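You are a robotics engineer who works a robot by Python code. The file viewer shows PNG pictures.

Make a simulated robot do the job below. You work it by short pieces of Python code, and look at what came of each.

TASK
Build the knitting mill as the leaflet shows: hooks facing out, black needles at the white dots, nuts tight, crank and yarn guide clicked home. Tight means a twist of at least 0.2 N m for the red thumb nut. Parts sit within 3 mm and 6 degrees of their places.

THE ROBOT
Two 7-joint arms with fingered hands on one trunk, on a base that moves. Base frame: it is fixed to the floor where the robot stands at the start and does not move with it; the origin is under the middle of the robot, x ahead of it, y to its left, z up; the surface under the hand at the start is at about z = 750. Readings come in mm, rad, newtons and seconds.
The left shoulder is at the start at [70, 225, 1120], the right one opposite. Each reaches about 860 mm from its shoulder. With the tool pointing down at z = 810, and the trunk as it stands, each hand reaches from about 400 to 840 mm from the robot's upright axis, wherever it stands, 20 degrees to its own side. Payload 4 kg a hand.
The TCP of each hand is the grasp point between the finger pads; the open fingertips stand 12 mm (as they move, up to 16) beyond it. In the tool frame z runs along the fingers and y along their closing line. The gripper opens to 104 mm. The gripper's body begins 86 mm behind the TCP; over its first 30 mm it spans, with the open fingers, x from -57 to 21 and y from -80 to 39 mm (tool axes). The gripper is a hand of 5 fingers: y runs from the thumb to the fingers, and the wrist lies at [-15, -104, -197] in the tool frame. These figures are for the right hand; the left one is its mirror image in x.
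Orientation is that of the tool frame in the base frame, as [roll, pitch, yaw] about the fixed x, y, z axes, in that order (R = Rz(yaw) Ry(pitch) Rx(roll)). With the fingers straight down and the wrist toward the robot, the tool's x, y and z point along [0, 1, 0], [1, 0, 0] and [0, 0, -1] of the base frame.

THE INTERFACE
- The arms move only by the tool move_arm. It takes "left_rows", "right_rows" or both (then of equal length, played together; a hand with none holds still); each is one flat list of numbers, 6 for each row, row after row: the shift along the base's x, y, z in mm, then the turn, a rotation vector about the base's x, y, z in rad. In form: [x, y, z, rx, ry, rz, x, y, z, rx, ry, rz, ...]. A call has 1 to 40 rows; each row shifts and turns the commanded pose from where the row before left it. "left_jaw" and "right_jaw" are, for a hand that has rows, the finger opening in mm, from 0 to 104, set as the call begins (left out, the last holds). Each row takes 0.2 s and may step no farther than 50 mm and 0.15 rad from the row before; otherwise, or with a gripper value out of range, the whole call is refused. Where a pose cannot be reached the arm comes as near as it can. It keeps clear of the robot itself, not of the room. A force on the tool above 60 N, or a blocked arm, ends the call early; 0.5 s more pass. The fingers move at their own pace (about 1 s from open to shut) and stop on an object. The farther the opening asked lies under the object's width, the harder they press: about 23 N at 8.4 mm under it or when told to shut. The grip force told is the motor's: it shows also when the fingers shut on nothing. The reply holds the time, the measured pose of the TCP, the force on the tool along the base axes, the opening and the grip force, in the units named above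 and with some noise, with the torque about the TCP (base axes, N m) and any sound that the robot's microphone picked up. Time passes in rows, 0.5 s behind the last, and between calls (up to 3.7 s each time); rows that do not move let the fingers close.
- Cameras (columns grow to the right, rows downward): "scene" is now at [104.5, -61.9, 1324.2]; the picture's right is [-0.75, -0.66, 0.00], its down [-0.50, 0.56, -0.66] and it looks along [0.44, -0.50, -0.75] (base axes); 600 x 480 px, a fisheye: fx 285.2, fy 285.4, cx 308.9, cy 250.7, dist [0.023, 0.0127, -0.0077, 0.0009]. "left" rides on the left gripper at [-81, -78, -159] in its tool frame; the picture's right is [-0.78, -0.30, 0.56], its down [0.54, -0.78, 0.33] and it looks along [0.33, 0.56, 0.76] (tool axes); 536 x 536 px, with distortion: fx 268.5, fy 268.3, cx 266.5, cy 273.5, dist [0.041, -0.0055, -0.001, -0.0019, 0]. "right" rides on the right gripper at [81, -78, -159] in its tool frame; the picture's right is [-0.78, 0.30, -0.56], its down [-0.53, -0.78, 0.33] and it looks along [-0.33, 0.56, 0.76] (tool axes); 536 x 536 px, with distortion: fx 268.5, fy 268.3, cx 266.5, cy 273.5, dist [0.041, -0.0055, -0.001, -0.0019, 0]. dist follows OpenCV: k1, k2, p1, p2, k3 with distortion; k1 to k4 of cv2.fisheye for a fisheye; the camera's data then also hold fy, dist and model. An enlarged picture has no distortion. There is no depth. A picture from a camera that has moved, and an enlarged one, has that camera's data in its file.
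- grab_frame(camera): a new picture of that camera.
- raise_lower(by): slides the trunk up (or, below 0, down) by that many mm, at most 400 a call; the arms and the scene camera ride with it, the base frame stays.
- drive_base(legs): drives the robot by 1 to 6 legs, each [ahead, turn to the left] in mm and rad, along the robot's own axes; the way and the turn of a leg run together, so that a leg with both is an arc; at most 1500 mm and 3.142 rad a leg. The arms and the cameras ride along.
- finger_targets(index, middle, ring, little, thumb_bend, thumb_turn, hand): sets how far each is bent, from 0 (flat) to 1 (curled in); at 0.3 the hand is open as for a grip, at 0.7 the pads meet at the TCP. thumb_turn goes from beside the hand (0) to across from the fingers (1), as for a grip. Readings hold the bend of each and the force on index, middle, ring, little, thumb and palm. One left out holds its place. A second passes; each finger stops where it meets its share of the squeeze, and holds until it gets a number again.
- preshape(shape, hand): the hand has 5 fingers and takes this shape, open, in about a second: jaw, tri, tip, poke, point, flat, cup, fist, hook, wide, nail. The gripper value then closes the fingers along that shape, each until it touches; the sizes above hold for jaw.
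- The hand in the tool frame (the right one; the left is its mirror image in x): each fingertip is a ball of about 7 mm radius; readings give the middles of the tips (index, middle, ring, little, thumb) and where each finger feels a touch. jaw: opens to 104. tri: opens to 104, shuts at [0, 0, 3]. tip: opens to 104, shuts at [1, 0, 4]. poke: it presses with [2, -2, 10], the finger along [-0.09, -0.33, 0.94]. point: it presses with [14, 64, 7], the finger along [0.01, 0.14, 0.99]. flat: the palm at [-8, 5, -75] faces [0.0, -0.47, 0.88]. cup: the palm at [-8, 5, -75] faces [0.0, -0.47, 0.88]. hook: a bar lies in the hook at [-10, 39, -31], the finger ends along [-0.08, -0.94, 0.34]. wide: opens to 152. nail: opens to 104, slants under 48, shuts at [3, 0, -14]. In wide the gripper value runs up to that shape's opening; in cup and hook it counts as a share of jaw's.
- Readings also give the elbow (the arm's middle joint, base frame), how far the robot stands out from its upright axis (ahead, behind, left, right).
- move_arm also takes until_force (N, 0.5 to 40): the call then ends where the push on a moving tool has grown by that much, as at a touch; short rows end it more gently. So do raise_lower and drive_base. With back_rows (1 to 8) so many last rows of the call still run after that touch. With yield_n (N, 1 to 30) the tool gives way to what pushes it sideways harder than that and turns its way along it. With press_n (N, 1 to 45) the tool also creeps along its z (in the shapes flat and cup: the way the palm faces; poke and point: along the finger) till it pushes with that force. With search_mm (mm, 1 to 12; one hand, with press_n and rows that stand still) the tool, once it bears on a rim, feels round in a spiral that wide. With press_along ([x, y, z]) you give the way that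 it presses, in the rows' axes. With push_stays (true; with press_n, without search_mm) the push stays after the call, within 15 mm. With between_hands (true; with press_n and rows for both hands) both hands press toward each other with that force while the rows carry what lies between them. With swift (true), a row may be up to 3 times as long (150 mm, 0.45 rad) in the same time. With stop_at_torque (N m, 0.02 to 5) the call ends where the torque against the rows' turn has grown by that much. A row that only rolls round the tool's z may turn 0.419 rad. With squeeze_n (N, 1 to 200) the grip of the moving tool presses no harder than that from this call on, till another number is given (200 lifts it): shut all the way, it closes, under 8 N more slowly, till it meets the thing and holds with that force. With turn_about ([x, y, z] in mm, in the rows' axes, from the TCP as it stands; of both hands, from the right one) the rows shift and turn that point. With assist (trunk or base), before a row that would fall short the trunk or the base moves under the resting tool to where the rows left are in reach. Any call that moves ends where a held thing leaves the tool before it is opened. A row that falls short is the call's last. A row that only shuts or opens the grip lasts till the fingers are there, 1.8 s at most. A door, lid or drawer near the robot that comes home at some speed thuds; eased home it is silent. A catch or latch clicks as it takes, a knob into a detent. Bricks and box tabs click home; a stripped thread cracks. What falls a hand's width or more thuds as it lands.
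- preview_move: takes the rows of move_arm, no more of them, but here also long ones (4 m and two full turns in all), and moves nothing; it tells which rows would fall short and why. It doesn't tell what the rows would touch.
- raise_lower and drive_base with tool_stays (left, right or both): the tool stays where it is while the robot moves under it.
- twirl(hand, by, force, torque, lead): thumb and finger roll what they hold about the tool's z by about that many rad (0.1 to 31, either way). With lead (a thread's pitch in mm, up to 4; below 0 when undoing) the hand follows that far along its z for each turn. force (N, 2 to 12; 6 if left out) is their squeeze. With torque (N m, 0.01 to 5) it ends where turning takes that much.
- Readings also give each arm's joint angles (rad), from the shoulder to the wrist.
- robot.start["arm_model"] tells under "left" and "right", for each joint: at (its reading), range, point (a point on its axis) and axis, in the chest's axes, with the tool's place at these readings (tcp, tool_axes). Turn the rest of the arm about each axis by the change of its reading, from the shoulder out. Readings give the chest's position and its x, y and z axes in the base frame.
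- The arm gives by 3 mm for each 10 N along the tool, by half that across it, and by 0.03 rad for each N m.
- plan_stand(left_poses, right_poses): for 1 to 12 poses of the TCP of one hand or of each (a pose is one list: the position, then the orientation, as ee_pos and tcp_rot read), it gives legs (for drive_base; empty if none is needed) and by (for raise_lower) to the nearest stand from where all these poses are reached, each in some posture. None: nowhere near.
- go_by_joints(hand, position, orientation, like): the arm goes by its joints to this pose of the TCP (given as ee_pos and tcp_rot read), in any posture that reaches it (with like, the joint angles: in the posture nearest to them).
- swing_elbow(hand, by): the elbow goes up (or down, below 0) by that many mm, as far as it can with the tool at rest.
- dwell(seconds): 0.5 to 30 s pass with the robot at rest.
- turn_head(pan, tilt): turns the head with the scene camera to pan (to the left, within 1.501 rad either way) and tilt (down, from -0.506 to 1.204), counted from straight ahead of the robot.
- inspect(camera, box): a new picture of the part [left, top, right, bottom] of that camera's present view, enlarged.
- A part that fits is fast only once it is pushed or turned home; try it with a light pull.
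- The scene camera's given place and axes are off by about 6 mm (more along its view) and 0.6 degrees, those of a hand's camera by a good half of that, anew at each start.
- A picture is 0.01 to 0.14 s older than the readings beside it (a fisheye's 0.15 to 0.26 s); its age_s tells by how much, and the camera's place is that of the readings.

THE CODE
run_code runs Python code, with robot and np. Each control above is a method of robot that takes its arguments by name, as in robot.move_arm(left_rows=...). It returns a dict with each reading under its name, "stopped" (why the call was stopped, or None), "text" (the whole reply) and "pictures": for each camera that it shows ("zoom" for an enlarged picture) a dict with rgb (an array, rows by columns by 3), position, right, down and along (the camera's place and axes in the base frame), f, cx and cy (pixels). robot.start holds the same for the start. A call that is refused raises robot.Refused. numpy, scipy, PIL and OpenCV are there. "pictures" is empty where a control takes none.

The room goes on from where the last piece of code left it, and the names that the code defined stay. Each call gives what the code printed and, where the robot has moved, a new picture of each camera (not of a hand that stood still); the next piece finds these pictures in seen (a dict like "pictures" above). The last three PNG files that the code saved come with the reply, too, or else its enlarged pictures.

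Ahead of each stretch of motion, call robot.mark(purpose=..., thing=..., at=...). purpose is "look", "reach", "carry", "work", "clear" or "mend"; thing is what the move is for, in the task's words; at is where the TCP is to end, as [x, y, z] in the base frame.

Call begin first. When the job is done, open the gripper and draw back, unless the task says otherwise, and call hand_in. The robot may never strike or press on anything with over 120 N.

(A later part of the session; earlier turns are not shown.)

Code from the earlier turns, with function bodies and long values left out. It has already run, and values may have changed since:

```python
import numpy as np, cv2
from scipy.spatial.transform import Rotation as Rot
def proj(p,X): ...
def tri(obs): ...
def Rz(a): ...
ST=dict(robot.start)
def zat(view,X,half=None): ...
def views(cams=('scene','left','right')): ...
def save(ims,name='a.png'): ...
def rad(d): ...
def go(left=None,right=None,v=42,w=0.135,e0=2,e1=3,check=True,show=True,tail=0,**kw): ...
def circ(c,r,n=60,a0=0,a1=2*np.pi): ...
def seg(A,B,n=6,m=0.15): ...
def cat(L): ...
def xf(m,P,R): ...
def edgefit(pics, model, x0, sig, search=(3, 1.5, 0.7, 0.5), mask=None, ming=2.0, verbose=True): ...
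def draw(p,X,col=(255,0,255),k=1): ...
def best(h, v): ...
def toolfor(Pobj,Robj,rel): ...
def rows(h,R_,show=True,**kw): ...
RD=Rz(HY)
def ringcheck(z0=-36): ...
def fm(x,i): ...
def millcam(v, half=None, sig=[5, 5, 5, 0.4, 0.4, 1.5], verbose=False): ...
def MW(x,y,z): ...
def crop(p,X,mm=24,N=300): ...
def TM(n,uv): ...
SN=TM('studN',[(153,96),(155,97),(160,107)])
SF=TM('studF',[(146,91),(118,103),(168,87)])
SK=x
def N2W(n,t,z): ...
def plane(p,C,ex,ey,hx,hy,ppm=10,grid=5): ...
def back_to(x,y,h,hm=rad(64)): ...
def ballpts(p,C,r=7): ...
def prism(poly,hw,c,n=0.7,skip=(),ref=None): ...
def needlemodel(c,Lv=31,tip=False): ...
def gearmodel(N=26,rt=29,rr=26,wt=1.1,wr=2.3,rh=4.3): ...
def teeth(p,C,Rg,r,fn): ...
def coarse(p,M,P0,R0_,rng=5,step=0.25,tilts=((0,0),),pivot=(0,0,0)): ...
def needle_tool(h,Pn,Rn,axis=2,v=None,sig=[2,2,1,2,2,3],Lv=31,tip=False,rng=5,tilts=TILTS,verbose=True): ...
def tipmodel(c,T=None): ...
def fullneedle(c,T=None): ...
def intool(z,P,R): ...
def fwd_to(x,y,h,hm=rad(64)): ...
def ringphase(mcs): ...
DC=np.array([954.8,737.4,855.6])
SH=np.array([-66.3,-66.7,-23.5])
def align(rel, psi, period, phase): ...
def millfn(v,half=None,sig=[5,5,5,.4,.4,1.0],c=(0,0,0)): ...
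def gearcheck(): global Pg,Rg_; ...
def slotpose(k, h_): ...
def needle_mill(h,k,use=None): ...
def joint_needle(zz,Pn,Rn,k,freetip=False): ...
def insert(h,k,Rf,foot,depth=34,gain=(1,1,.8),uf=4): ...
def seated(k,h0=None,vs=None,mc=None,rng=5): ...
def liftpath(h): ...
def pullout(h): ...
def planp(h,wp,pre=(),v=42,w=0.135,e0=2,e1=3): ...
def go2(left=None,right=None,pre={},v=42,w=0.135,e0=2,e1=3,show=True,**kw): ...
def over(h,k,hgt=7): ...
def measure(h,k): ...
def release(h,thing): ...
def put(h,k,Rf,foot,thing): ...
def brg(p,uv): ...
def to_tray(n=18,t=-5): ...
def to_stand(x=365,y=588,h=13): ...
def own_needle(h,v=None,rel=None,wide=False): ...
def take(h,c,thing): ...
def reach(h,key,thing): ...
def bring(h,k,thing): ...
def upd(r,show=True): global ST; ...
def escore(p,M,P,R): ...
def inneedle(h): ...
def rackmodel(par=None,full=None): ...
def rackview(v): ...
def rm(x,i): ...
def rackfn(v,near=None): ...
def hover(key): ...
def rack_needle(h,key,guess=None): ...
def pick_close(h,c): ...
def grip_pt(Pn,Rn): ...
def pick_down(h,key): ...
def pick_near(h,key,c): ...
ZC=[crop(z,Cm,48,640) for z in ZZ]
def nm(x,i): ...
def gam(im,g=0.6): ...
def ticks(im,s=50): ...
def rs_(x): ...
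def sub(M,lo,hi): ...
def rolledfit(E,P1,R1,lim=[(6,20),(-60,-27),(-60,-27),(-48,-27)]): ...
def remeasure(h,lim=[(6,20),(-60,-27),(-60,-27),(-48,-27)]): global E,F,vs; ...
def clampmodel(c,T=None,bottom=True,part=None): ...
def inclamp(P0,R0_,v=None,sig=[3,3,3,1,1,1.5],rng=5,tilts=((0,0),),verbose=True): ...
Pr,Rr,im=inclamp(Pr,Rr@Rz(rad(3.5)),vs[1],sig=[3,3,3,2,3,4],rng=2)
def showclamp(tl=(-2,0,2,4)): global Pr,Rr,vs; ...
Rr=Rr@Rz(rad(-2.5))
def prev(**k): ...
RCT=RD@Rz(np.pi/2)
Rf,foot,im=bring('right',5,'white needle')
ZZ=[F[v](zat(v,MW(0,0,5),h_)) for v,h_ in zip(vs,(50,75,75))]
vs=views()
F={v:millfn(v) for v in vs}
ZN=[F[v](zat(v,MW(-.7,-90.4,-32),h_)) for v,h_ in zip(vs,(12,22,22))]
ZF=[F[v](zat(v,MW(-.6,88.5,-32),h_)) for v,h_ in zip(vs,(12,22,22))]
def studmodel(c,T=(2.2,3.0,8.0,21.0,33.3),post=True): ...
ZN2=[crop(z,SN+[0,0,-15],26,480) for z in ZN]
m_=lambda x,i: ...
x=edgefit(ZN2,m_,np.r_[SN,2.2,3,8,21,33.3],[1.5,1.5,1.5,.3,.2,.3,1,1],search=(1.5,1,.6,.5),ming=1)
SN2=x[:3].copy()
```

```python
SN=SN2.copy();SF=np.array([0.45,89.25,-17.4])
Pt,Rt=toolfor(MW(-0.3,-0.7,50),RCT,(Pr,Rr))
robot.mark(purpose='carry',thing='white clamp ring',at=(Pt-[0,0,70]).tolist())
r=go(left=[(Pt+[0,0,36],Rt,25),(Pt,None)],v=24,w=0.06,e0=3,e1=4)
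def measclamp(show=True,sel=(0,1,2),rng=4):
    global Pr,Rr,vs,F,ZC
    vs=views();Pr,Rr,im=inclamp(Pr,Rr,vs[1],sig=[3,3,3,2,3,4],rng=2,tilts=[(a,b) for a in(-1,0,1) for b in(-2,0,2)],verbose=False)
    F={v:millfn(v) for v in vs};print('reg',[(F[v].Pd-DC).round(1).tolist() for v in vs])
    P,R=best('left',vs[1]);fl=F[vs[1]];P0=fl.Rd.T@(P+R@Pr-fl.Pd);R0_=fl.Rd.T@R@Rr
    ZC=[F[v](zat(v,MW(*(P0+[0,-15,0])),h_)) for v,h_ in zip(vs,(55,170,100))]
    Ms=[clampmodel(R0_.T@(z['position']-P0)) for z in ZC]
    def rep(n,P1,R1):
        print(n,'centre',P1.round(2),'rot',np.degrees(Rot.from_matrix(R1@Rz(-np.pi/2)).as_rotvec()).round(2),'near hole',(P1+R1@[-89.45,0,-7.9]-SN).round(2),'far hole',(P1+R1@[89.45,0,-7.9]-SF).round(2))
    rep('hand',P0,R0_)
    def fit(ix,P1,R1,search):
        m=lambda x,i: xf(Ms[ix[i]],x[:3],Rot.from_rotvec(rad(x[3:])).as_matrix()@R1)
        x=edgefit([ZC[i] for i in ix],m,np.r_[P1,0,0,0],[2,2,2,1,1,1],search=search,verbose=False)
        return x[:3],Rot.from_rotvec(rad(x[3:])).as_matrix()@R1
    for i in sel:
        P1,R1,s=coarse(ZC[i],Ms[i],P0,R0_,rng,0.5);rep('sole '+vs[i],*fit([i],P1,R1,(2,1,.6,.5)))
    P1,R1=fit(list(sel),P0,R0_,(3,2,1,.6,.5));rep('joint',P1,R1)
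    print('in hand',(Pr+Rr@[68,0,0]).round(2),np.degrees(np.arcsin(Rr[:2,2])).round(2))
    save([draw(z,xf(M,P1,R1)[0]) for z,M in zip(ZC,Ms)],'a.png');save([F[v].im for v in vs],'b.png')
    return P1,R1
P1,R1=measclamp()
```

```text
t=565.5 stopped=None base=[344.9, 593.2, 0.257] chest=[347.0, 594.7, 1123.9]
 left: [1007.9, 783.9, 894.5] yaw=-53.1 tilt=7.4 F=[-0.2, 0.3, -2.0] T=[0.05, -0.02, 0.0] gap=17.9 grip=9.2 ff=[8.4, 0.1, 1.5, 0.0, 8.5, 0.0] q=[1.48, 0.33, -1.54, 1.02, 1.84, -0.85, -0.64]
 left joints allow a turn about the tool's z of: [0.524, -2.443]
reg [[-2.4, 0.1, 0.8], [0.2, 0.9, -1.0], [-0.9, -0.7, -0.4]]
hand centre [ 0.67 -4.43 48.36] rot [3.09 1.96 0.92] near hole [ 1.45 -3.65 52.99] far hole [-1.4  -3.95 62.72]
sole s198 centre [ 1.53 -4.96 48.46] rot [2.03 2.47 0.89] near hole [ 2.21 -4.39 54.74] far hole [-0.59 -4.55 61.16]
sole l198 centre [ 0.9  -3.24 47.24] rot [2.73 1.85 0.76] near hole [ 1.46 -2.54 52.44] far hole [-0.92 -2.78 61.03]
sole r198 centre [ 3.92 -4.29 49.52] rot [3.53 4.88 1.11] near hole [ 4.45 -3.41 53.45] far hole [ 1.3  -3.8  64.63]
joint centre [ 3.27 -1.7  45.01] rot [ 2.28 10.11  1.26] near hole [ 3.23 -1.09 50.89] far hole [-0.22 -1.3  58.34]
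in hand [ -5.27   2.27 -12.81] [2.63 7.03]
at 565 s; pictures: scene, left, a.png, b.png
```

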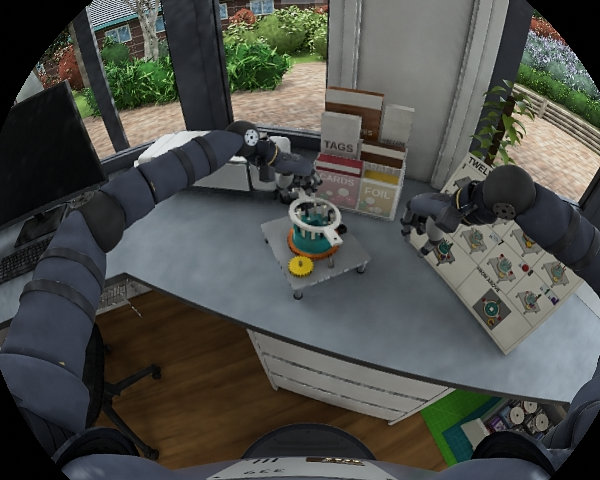

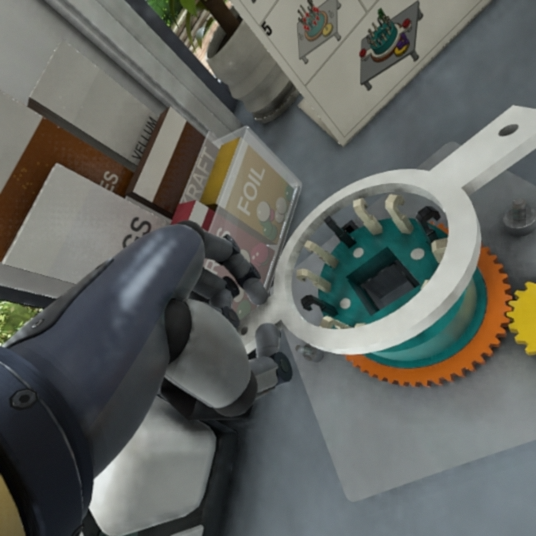

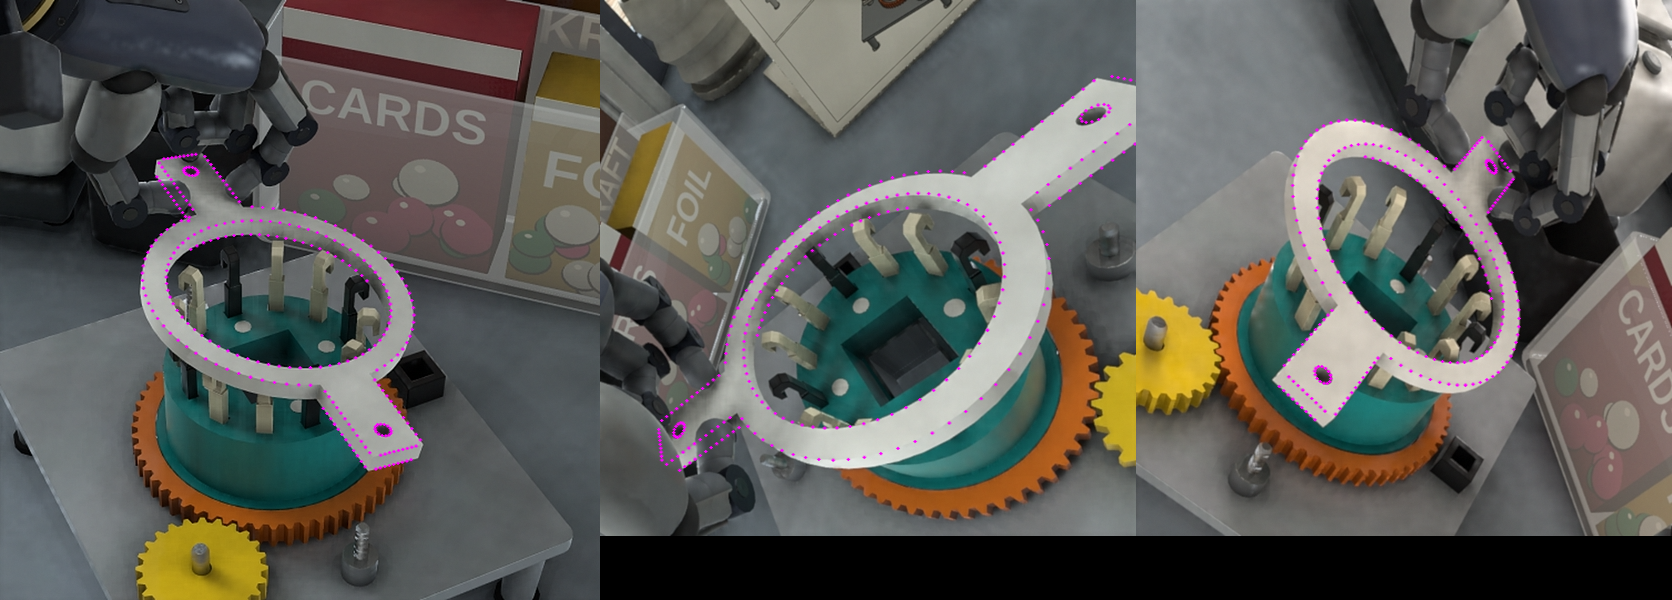

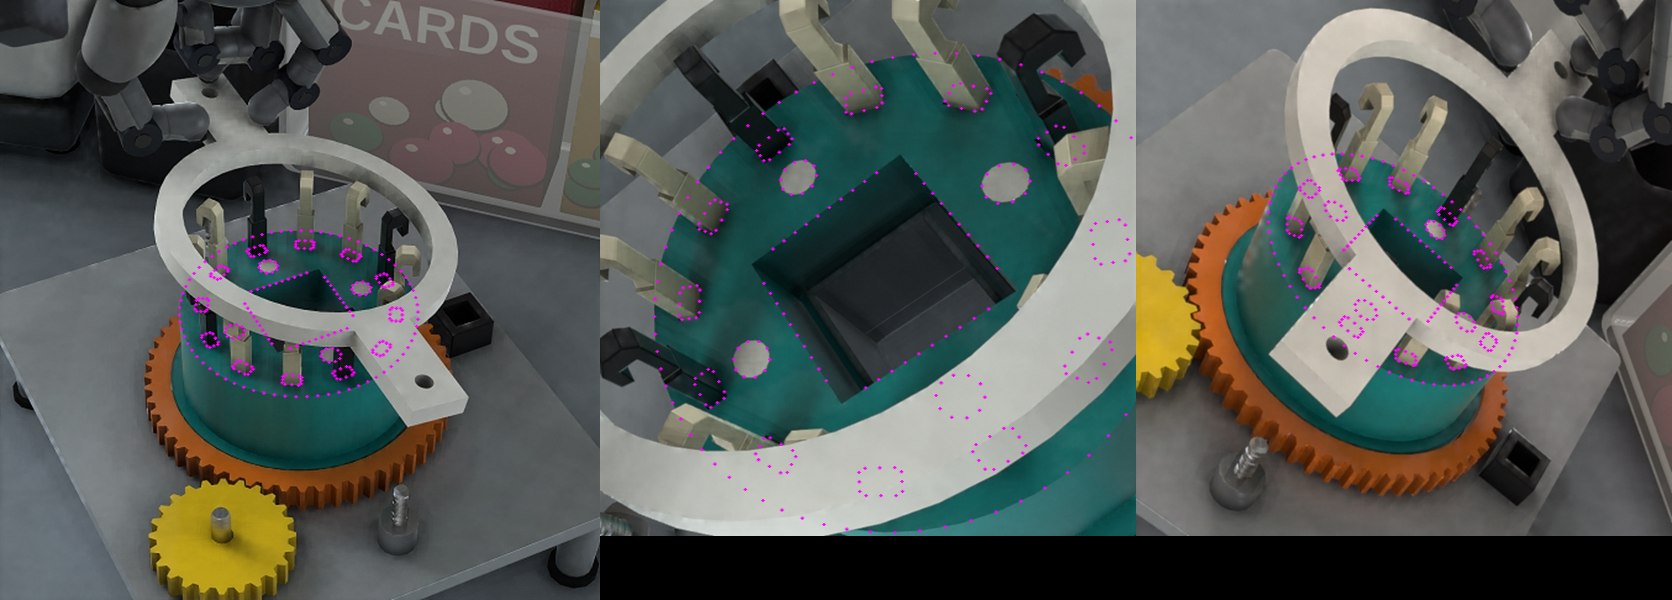

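```python
print(ST['left_fingertips'],ST['left_touch'],ST['left_finger forces'])
def ringfit(ZC,P0,R0_,rolls=(0,),pitches=(0,),rng=5):
    Ms=[clampmodel(R0_.T@(z['position']-P0)) for z in ZC];best_=None
    for a in rolls:
        for b in pitches:
            R1=Rot.from_rotvec(rad([b,a,0])).as_matrix()@R0_;cs=[coarse(z,M,P0,R1,rng,0.7) for z,M in zip(ZC,Ms)];s=sum(c[2] for c in cs)
            if best_ is None or s>best_[0]: best_=(s,R1,cs)
    s,R1,cs=best_;P1,e=tri([(z,*proj(z,c[0])) for z,c in zip(ZC,cs)]);print('coarse',P1,e)
    for it in range(2):
        Ms=[clampmodel(R1.T@(z['position']-P1)) for z in ZC]
        m=lambda x,i: xf(Ms[i],x[:3],Rot.from_rotvec(rad(x[3:])).as_matrix()@R1)
        x=edgefit(ZC,m,np.r_[P1,0,0,0],[3,3,3,3,3,3],search=(3,2,1,.6,.5) if it==0 else (1,.6,.5),verbose=it==1)
        P1,R1=x[:3],Rot.from_rotvec(rad(x[3:])).as_matrix()@R1
    print('centre',P1.round(2),'rot',np.degrees(Rot.from_matrix(R1@Rz(-np.pi/2)).as_rotvec()).round(2),'near hole',(P1+R1@[-89.45,0,-7.9]-SN).round(2),'far hole',(P1+R1@[89.45,0,-7.9]-SF).round(2))
    save([draw(z,xf(M,P1,R1)[0]) for z,M in zip(ZC,Ms)],'a.png');return P1,R1
P1,R1=ringfit(ZC,P1,R1,rolls=(0,3,6,9),pitches=(-2,0,2))
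P,R=best('left',vs[1]);fl=F[vs[1]];Pr,Rr=R.T@(fl.Pd+fl.Rd@P1-P),R.T@fl.Rd@R1
print('in hand',Pr+Rr@[68,0,0],np.degrees(np.arcsin(Rr[:2,2])))
for i in(0,2,4): print(i,Rr.T@(np.array(ST['left_fingertips'][i])-Pr),None if ST['left_touch'][i] is None else Rr.T@(np.array(ST['left_touch'][i])-Pr))
save([zat(vs[1],P+R@[5,0,-15],50)['rgb'],zat(vs[2],P+R@[5,0,-15],35)['rgb'],zat(vs[0],P+R@[5,0,-15],20)['rgb']],'b.png')
```

```text
[[-2.4, 18.5, -10.2], [9.6, -3.0, -59.2], [28.6, 7.6, -12.4], [37.4, -5.5, -70.4], [-2.9, -13.6, -15.2]] [[-1.3, 15.5, -2.2], None, [24.8, 3.1, -6.0], None, [0.6, -7.2, -9.5]] [8.4, 0.1, 1.5, 0.0, 8.5, 0.0]
coarse [ 3.36 -0.9  44.57] [0.19 0.28 0.3 ]
fit [ 3.53 -1.07 44.48 -0.   -0.   -0.  ] sd [0.01 0.01 0.01 0.01 0.01 0.01] n 768 inl 556
centre [ 3.53 -1.07 44.48] rot [ 2.39 10.28  1.37] near hole [ 3.6  -0.43 50.17] far hole [-0.12 -0.66 58.02]
in hand [-2.23  4.22 -7.71] [ 3.73 15.31]
0 [ 66.74 -13.07   6.16] [ 68.43 -12.38  -2.26]
2 [98.27 -3.63  7.41] [95.1  -0.81 -0.18]
4 [68.19 19.18  2.46] [71.52 11.31 -1.11]
at 565 s; pictures: a.png, b.png
```

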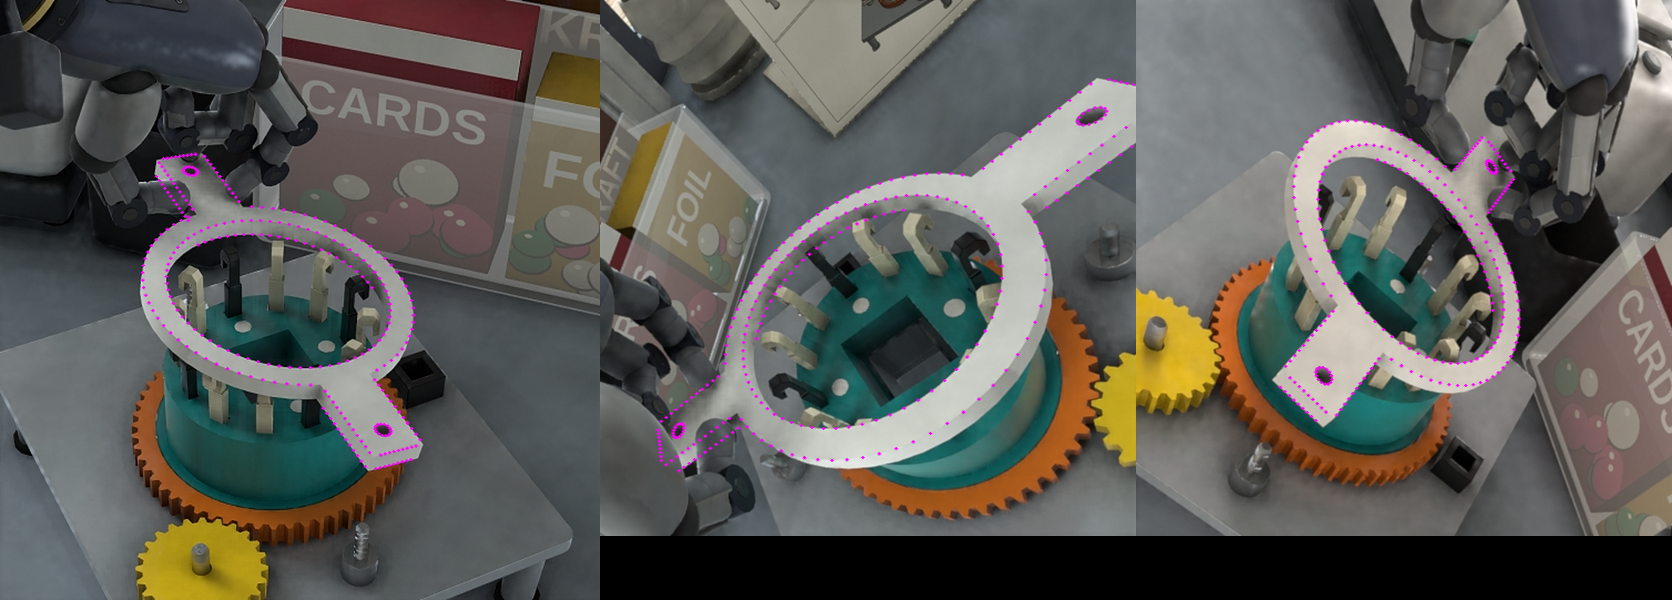

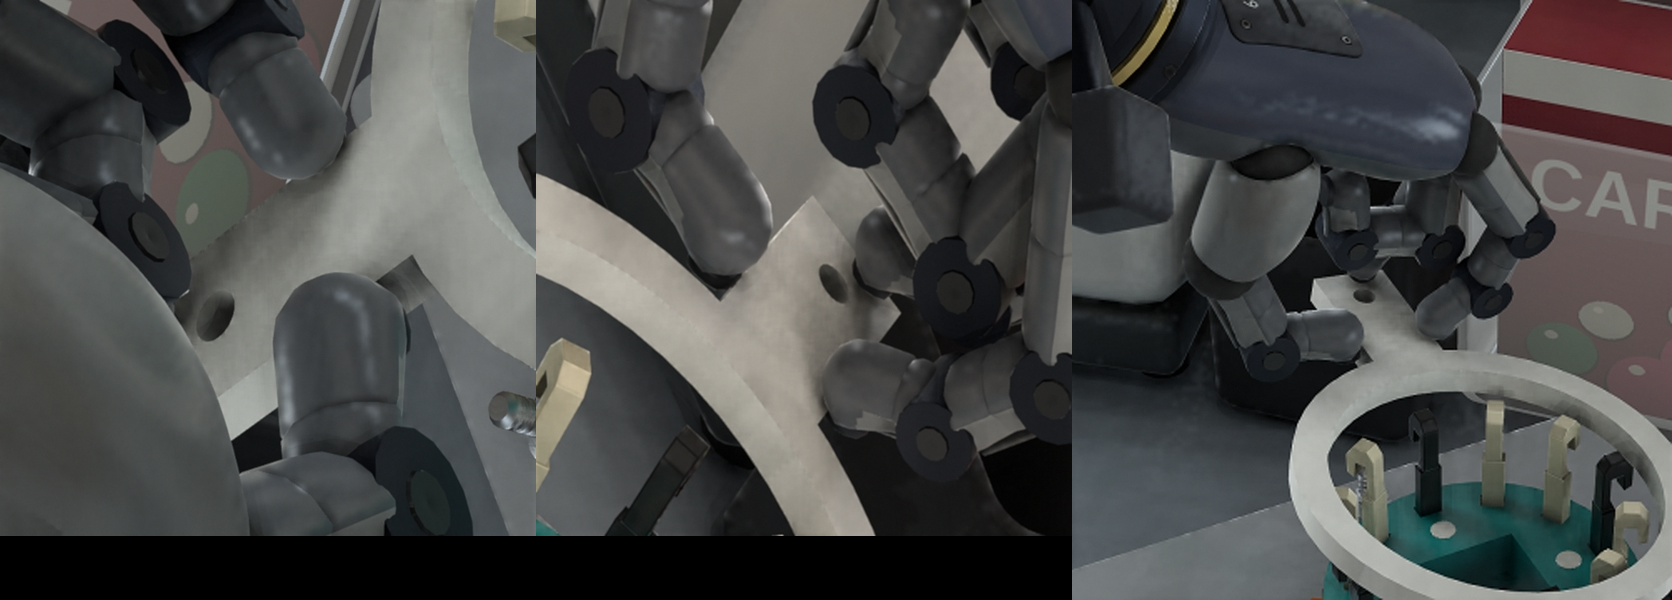

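```python
def ringrows(P1,R1,Pt,Rt,n):
    P,R=best('left',vs[1]);fl=F[vs[1]];Pm=fl.Rd.T@(P-fl.Pd);rv=Rot.from_matrix(Rt@R1.T).as_rotvec();out=[];prev=Pm;sp=0
    for s in (1-np.cos(np.linspace(0,np.pi,n+2)[1:-1]+np.pi/(2*(n+1))*0))/2 if False else np.cumsum(np.sin(np.pi*(np.arange(n)+.7)/(n+.4)))/np.sin(np.pi*(np.arange(n)+.7)/(n+.4)).sum():
        q=P1+(Pt-P1)*s+Rot.from_rotvec(rv*s).apply(Pm-P1);out.append([*(RD@(q-prev)),*(RD@rv*(s-sp))]);prev=q;sp=s
    return out
RT=Rz(np.pi/2)
A=ringrows(P1,R1,np.array([0.1,0,43.5]),RT,5)
A+=[[0,0,-d_,0,0,0] for d_ in(2,3.5,4.5,5,5,5,4,2.5)]
print(np.round(A,3));print(robot.preview_move(left_rows=np.ravel(A+[[0,0,-35,0,0,0]]).round(5).tolist())['text'].split('\n')[0])
r=rows('left',A,until_force=4);print(r['left_fingertips'],r.get('left_touch'))
def lookring(P0,R0_,rolls=(0,),pitches=(0,)):
    global vs,F,ZC,P1,R1,Pr,Rr
    vs=views();F={v:millfn(v) for v in vs};print('reg',[(F[v].Pd-DC).round(1).tolist() for v in vs])
    ZC=[F[v](zat(v,MW(*(P0+[0,-15,0])),h_)) for v,h_ in zip(vs,(55,170,100))]
    P1,R1=ringfit(ZC,P0,R0_,rolls,pitches);save([F[v].im for v in vs],'b.png')
    P,R=best('left',vs[1]);fl=F[vs[1]];Pr,Rr=R.T@(fl.Pd+fl.Rd@P1-P),R.T@fl.Rd@R1
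    print('in hand',Pr+Rr@[68,0,0],np.degrees(np.arcsin(Rr[:2,2])),[(Rr.T@(np.array(ST['left_fingertips'][i])-Pr)).round(1) for i in(0,2,4)])
lookring(np.array([0,0,12.]),RT,(-9,-6,-3,0,3),(-3,0,3))
```

```text
[[ 0.02  0.14 -0.55 -0.02 -0.01 -0.  ]
 [ 0.06  0.28 -1.13 -0.04 -0.02 -0.01]
 [ 0.09  0.28 -1.32 -0.05 -0.02 -0.01]
 [ 0.09  0.2  -1.06 -0.04 -0.02 -0.01]
 [ 0.05  0.08 -0.49 -0.02 -0.01 -0.  ]
 [ 0.    0.   -2.    0.    0.    0.  ]
 [ 0.    0.   -3.5   0.    0.    0.  ]
 [ 0.    0.   -4.5   0.    0.    0.  ]
 [ 0.    0.   -5.    0.    0.    0.  ]
 [ 0.    0.   -5.    0.    0.    0.  ]
 [ 0.    0.   -5.    0.    0.    0.  ]
 [ 0.    0.   -4.    0.    0.    0.  ]
 [ 0.    0.   -2.5   0.    0.    0.  ]]
every row is in reach
t=568.4 stopped=None base=[344.9, 593.2, 0.257] chest=[347.3, 594.7, 1124.3]
 left: [1008.0, 785.4, 855.6] yaw=-54.1 tilt=15.8 F=[0.7, 0.2, -0.6] T=[-0.03, -0.07, 0.01] gap=17.9 grip=9.2 ff=[8.2, 0.1, 1.4, 0.1, 8.5, 0.0] q=[1.32, 0.38, -1.42, 1.02, 1.95, -0.74, -0.87]
 left joints allow a turn about the tool's z of: [0.524, -0.175]
[[-2.4, 18.5, -10.2], [9.6, -3.0, -59.2], [28.6, 7.6, -12.4], [37.4, -5.5, -70.4], [-2.9, -13.6, -15.2]] [[-1.5, 15.9, -3.0], None, [24.4, 3.4, -5.7], None, [0.9, -8.4, -8.9]]
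reg [[-1.5, 0.2, 0.0], [0.5, 1.7, 0.1], [1.0, -0.4, 0.1]]
coarse [-0.44  0.6  10.83] [0.73 0.33 0.44]
fit [-0.09  0.48 10.49  0.   -0.    0.  ] sd [0.01 0.01 0.01 0.01 0.02 0.01] n 750 inl 398
centre [-0.09  0.48 10.49] rot [ 0.28 -0.04 -0.07] near hole [-0.5   0.74 19.51] far hole [-0.43  0.72 20.42]
in hand [-1.58  4.31 -9.35] [ 3.4  15.43] [array([ 66.2, -13.4,   4.5]), array([97.7, -4. ,  5.6]), array([67.7, 18.9,  0.8])]
at 568 s; pictures: scene, left, a.png, b.png
```

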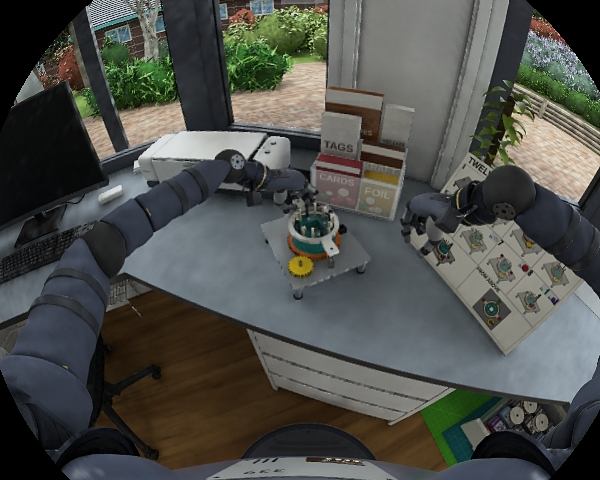

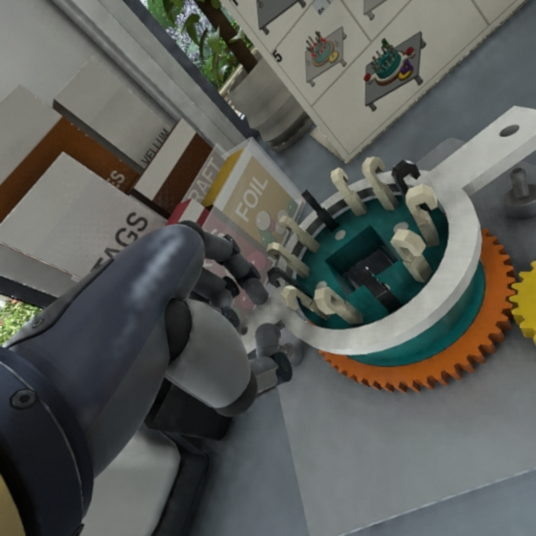

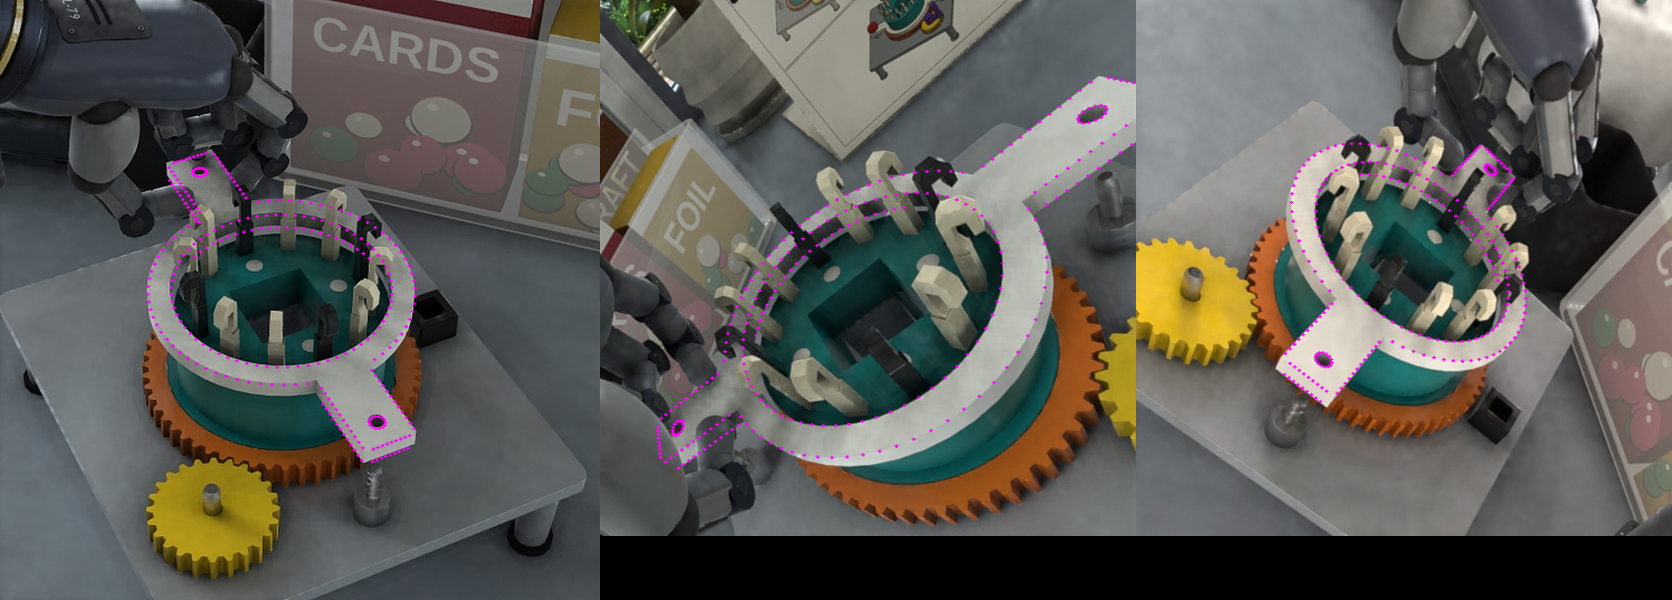

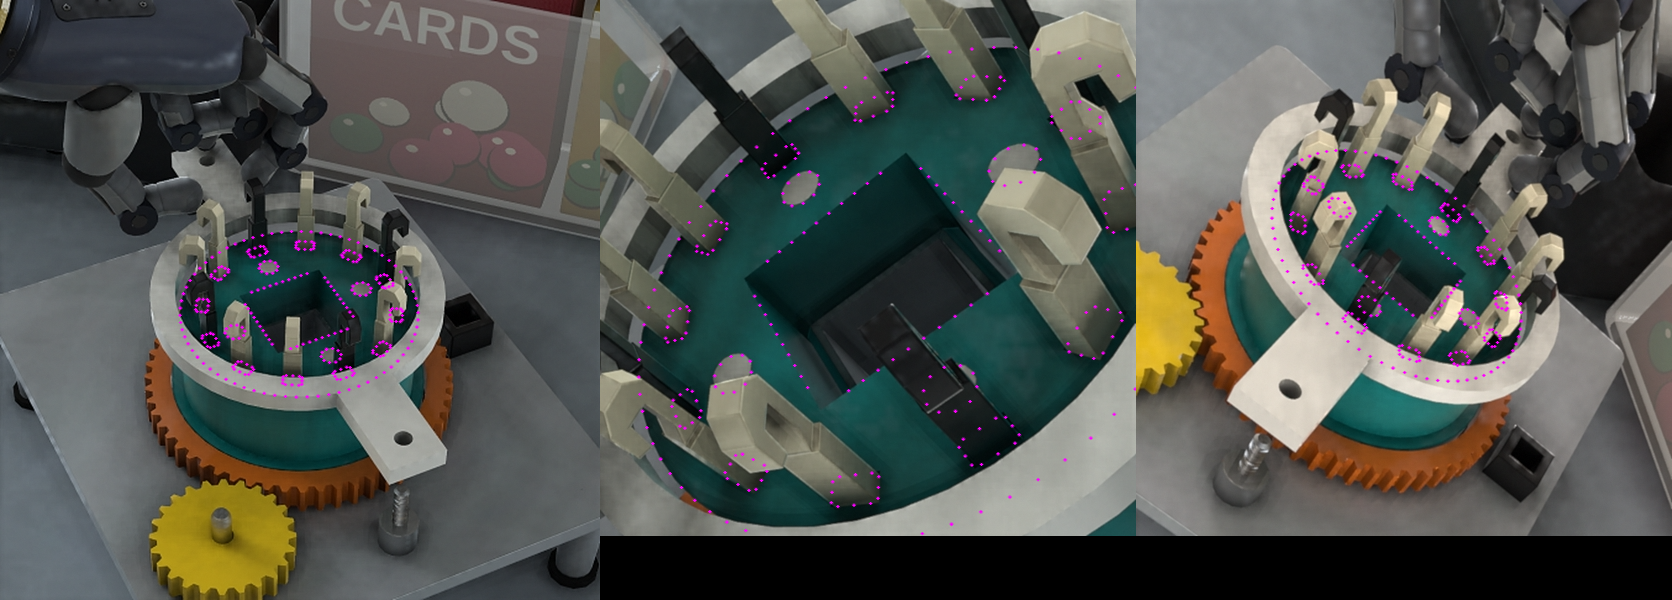

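```python
d=RD@np.array([.3,-.5,0])
r=rows('left',[d+[0,0,-.5],[0,0,-1],[0,0,-1.5],[0,0,-1.5],[0,0,-2],[0,0,-3],[0,0,-3.5],[0,0,-2.5],[0,0,-1.5]],until_force=3);print(r['left_fingertips'],r.get('left_touch'))
lookring(np.array([0,0,-6.]),RT,(-3,0,3),(-3,0,3))
```

```text
t=570.5 stopped=None base=[344.9, 593.2, 0.257] chest=[347.1, 594.7, 1124.3]
 left: [1008.5, 784.4, 841.8] yaw=-54.1 tilt=15.8 F=[0.6, 0.9, -0.7] T=[0.02, -0.08, 0.01] gap=17.9 grip=8.8 ff=[8.3, 0.1, 1.5, 0.1, 8.3, 0.0] q=[1.29, 0.37, -1.41, 1.0, 1.95, -0.73, -0.9]
 left joints allow a turn about the tool's z of: [0.524, -0.175]
[[-2.4, 18.5, -10.2], [9.6, -3.0, -59.2], [28.6, 7.6, -12.4], [37.4, -5.5, -70.4], [-3.3, -13.0, -16.1]] [[0.5, 15.4, -2.8], None, [24.8, 4.7, -5.8], None, [1.4, -7.3, -9.1]]
reg [[-2.1, 0.1, 0.5], [0.3, 0.1, -0.8], [0.7, -0.9, 0.5]]
coarse [ 0.18  0.27 -5.62] [0.34 0.37 0.22]
fit [ 0.17 -0.01 -5.5  -0.01  0.   -0.01] sd [0.01 0.01 0.01 0.01 0.02 0.01] n 730 inl 373
centre [ 0.17 -0.01 -5.5 ] rot [ 0.08 -0.06 -0.17] near hole [-0.39  0.22  3.83] far hole [-0.01  0.2   4.12]
in hand [-2.46  4.3  -7.86] [ 3.46 15.31] [array([ 67., -13.,   6.]), array([98.5, -3.6,  7.1]), array([68. , 18.9,  3.3])]
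at 571 s; pictures: scene, left, a.png, b.png
```

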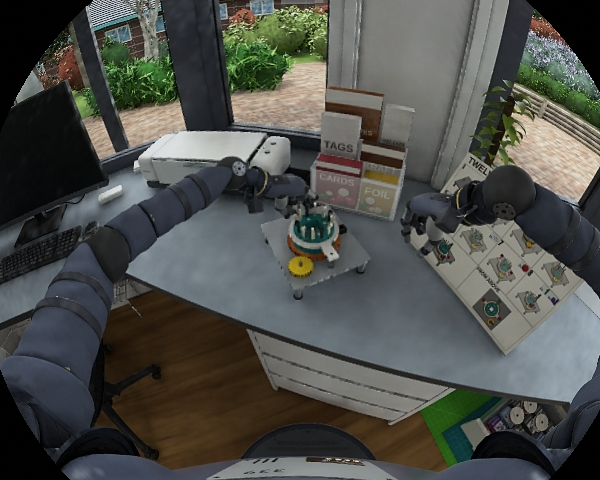

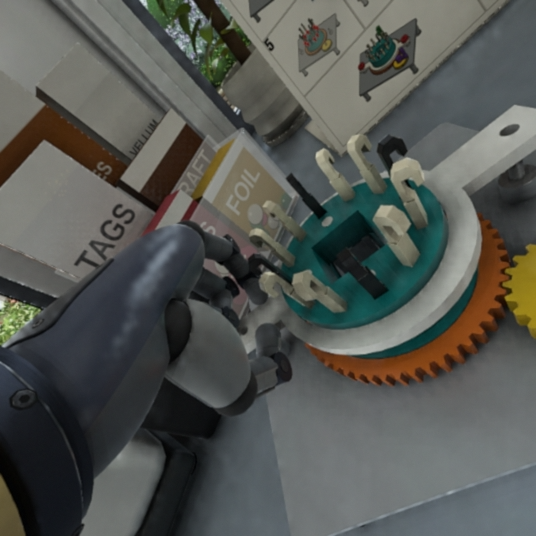

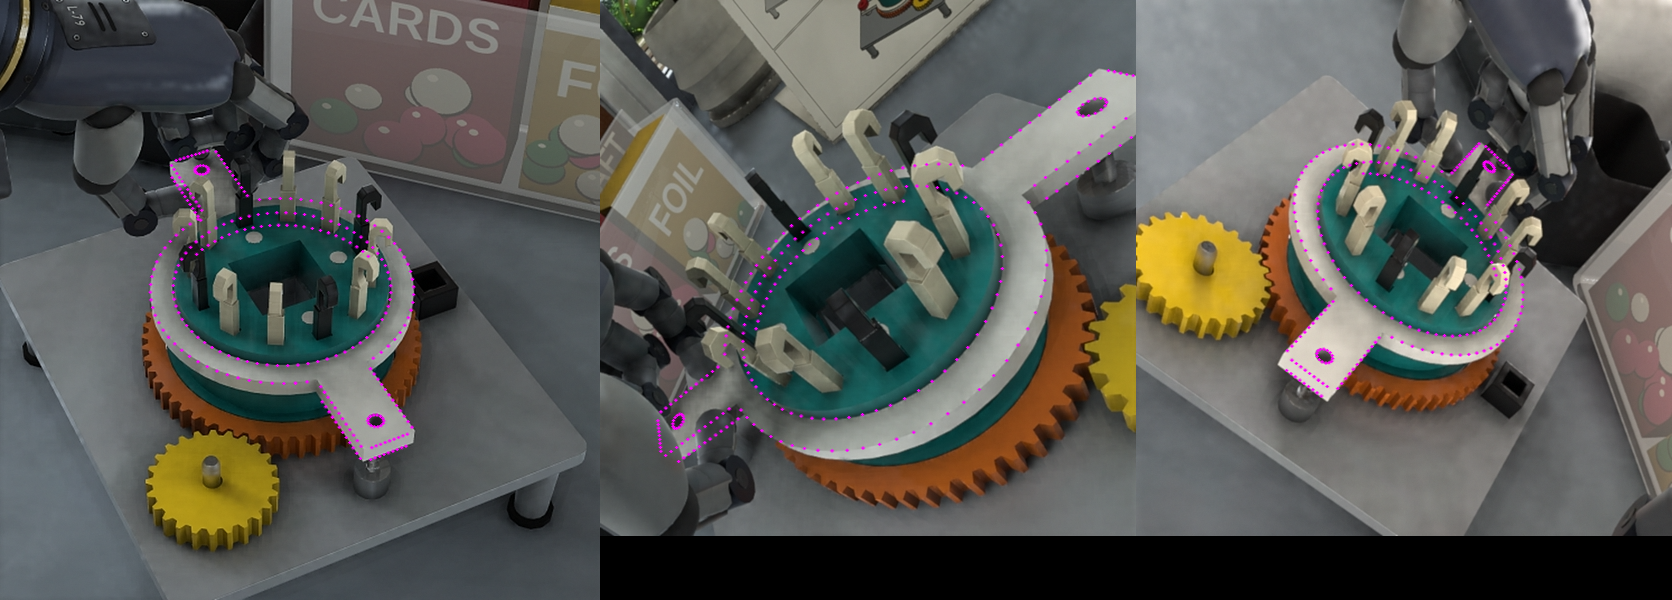

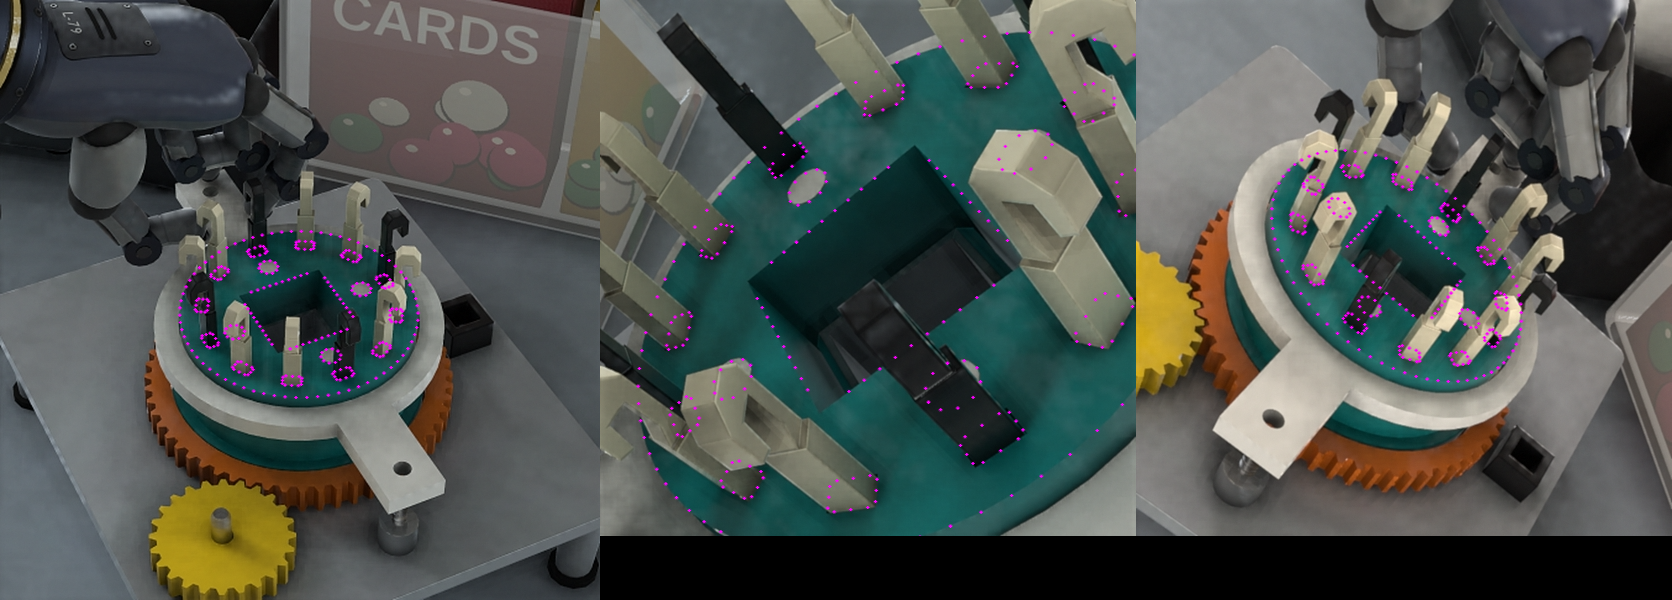

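```python
d=RD@np.array([.2,-.2,0])
r=rows('left',[d+[0,0,-1],[0,0,-1.5],[0,0,-1.5],[0,0,-1.5],[0,0,-2.5],[0,0,-3.5],[0,0,-4],[0,0,-4],[0,0,-3],[0,0,-1.5],[0,0,-1]],until_force=3);print(r['left_fingertips'],r.get('left_touch'))
lookring(np.array([0,0,-29.]),RT,(-3,0,3),(-3,0,3))
```

```text
NOTE: stopped in row 11 (left hand): the force on the tool changed by as much as was asked; the commanded pose now lies on the row's line, as far along as the tool got
t=573.5 stopped=stopped in row 11 (left hand): the force on the tool changed by as much as was asked; the commanded pose now lies on the row's line, as far along as the tool got base=[344.9, 593.2, 0.257] chest=[346.8, 594.6, 1124.3]
 left: [1008.7, 784.2, 819.1] yaw=-54.1 tilt=15.8 F=[0.4, 0.0, 0.6] T=[0.07, -0.07, 0.02] gap=17.8 grip=9.3 ff=[7.3, 0.0, 3.2, 0.0, 8.0, 0.1] q=[1.24, 0.35, -1.39, 0.96, 1.94, -0.71, -0.95]
 left joints allow a turn about the tool's z of: [0.524, -0.175] | stopped in row 11 (left hand): the force on the tool changed by as much as was asked; the commanded pose now lies on the row's line, as far along as the tool got
[[-2.4, 18.5, -10.2], [9.6, -3.0, -59.2], [28.6, 4.0, -11.2], [37.4, -5.5, -70.4], [-3.3, -13.0, -16.1]] [[-4.2, 15.6, -3.0], None, [24.6, 0.3, -6.4], None, [1.1, -7.7, -8.9]]
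reg [[-1.9, 0.1, 0.4], [-1.3, 0.1, -0.2], [0.6, -0.9, 0.5]]
coarse [  0.16  -0.06 -26.9 ] [0.3  0.5  0.49]
fit [  0.34   0.31 -25.8    0.02  -0.02   0.03] sd [0.01 0.01 0.02 0.01 0.02 0.01] n 694 inl 363
centre [  0.34   0.31 -25.8 ] rot [-2.    0.28 -0.41] near hole [ -0.64   0.32 -13.22] far hole [  0.48   0.18 -19.42]
in hand [-3.04  3.81 -8.08] [ 5.72 15.53] [array([ 67.4, -13.6,   6. ]), array([99.2, -0.9,  6.2]), array([68.3, 18.4,  3.2])]
at 573 s; pictures: scene, left, a.png, b.png
```

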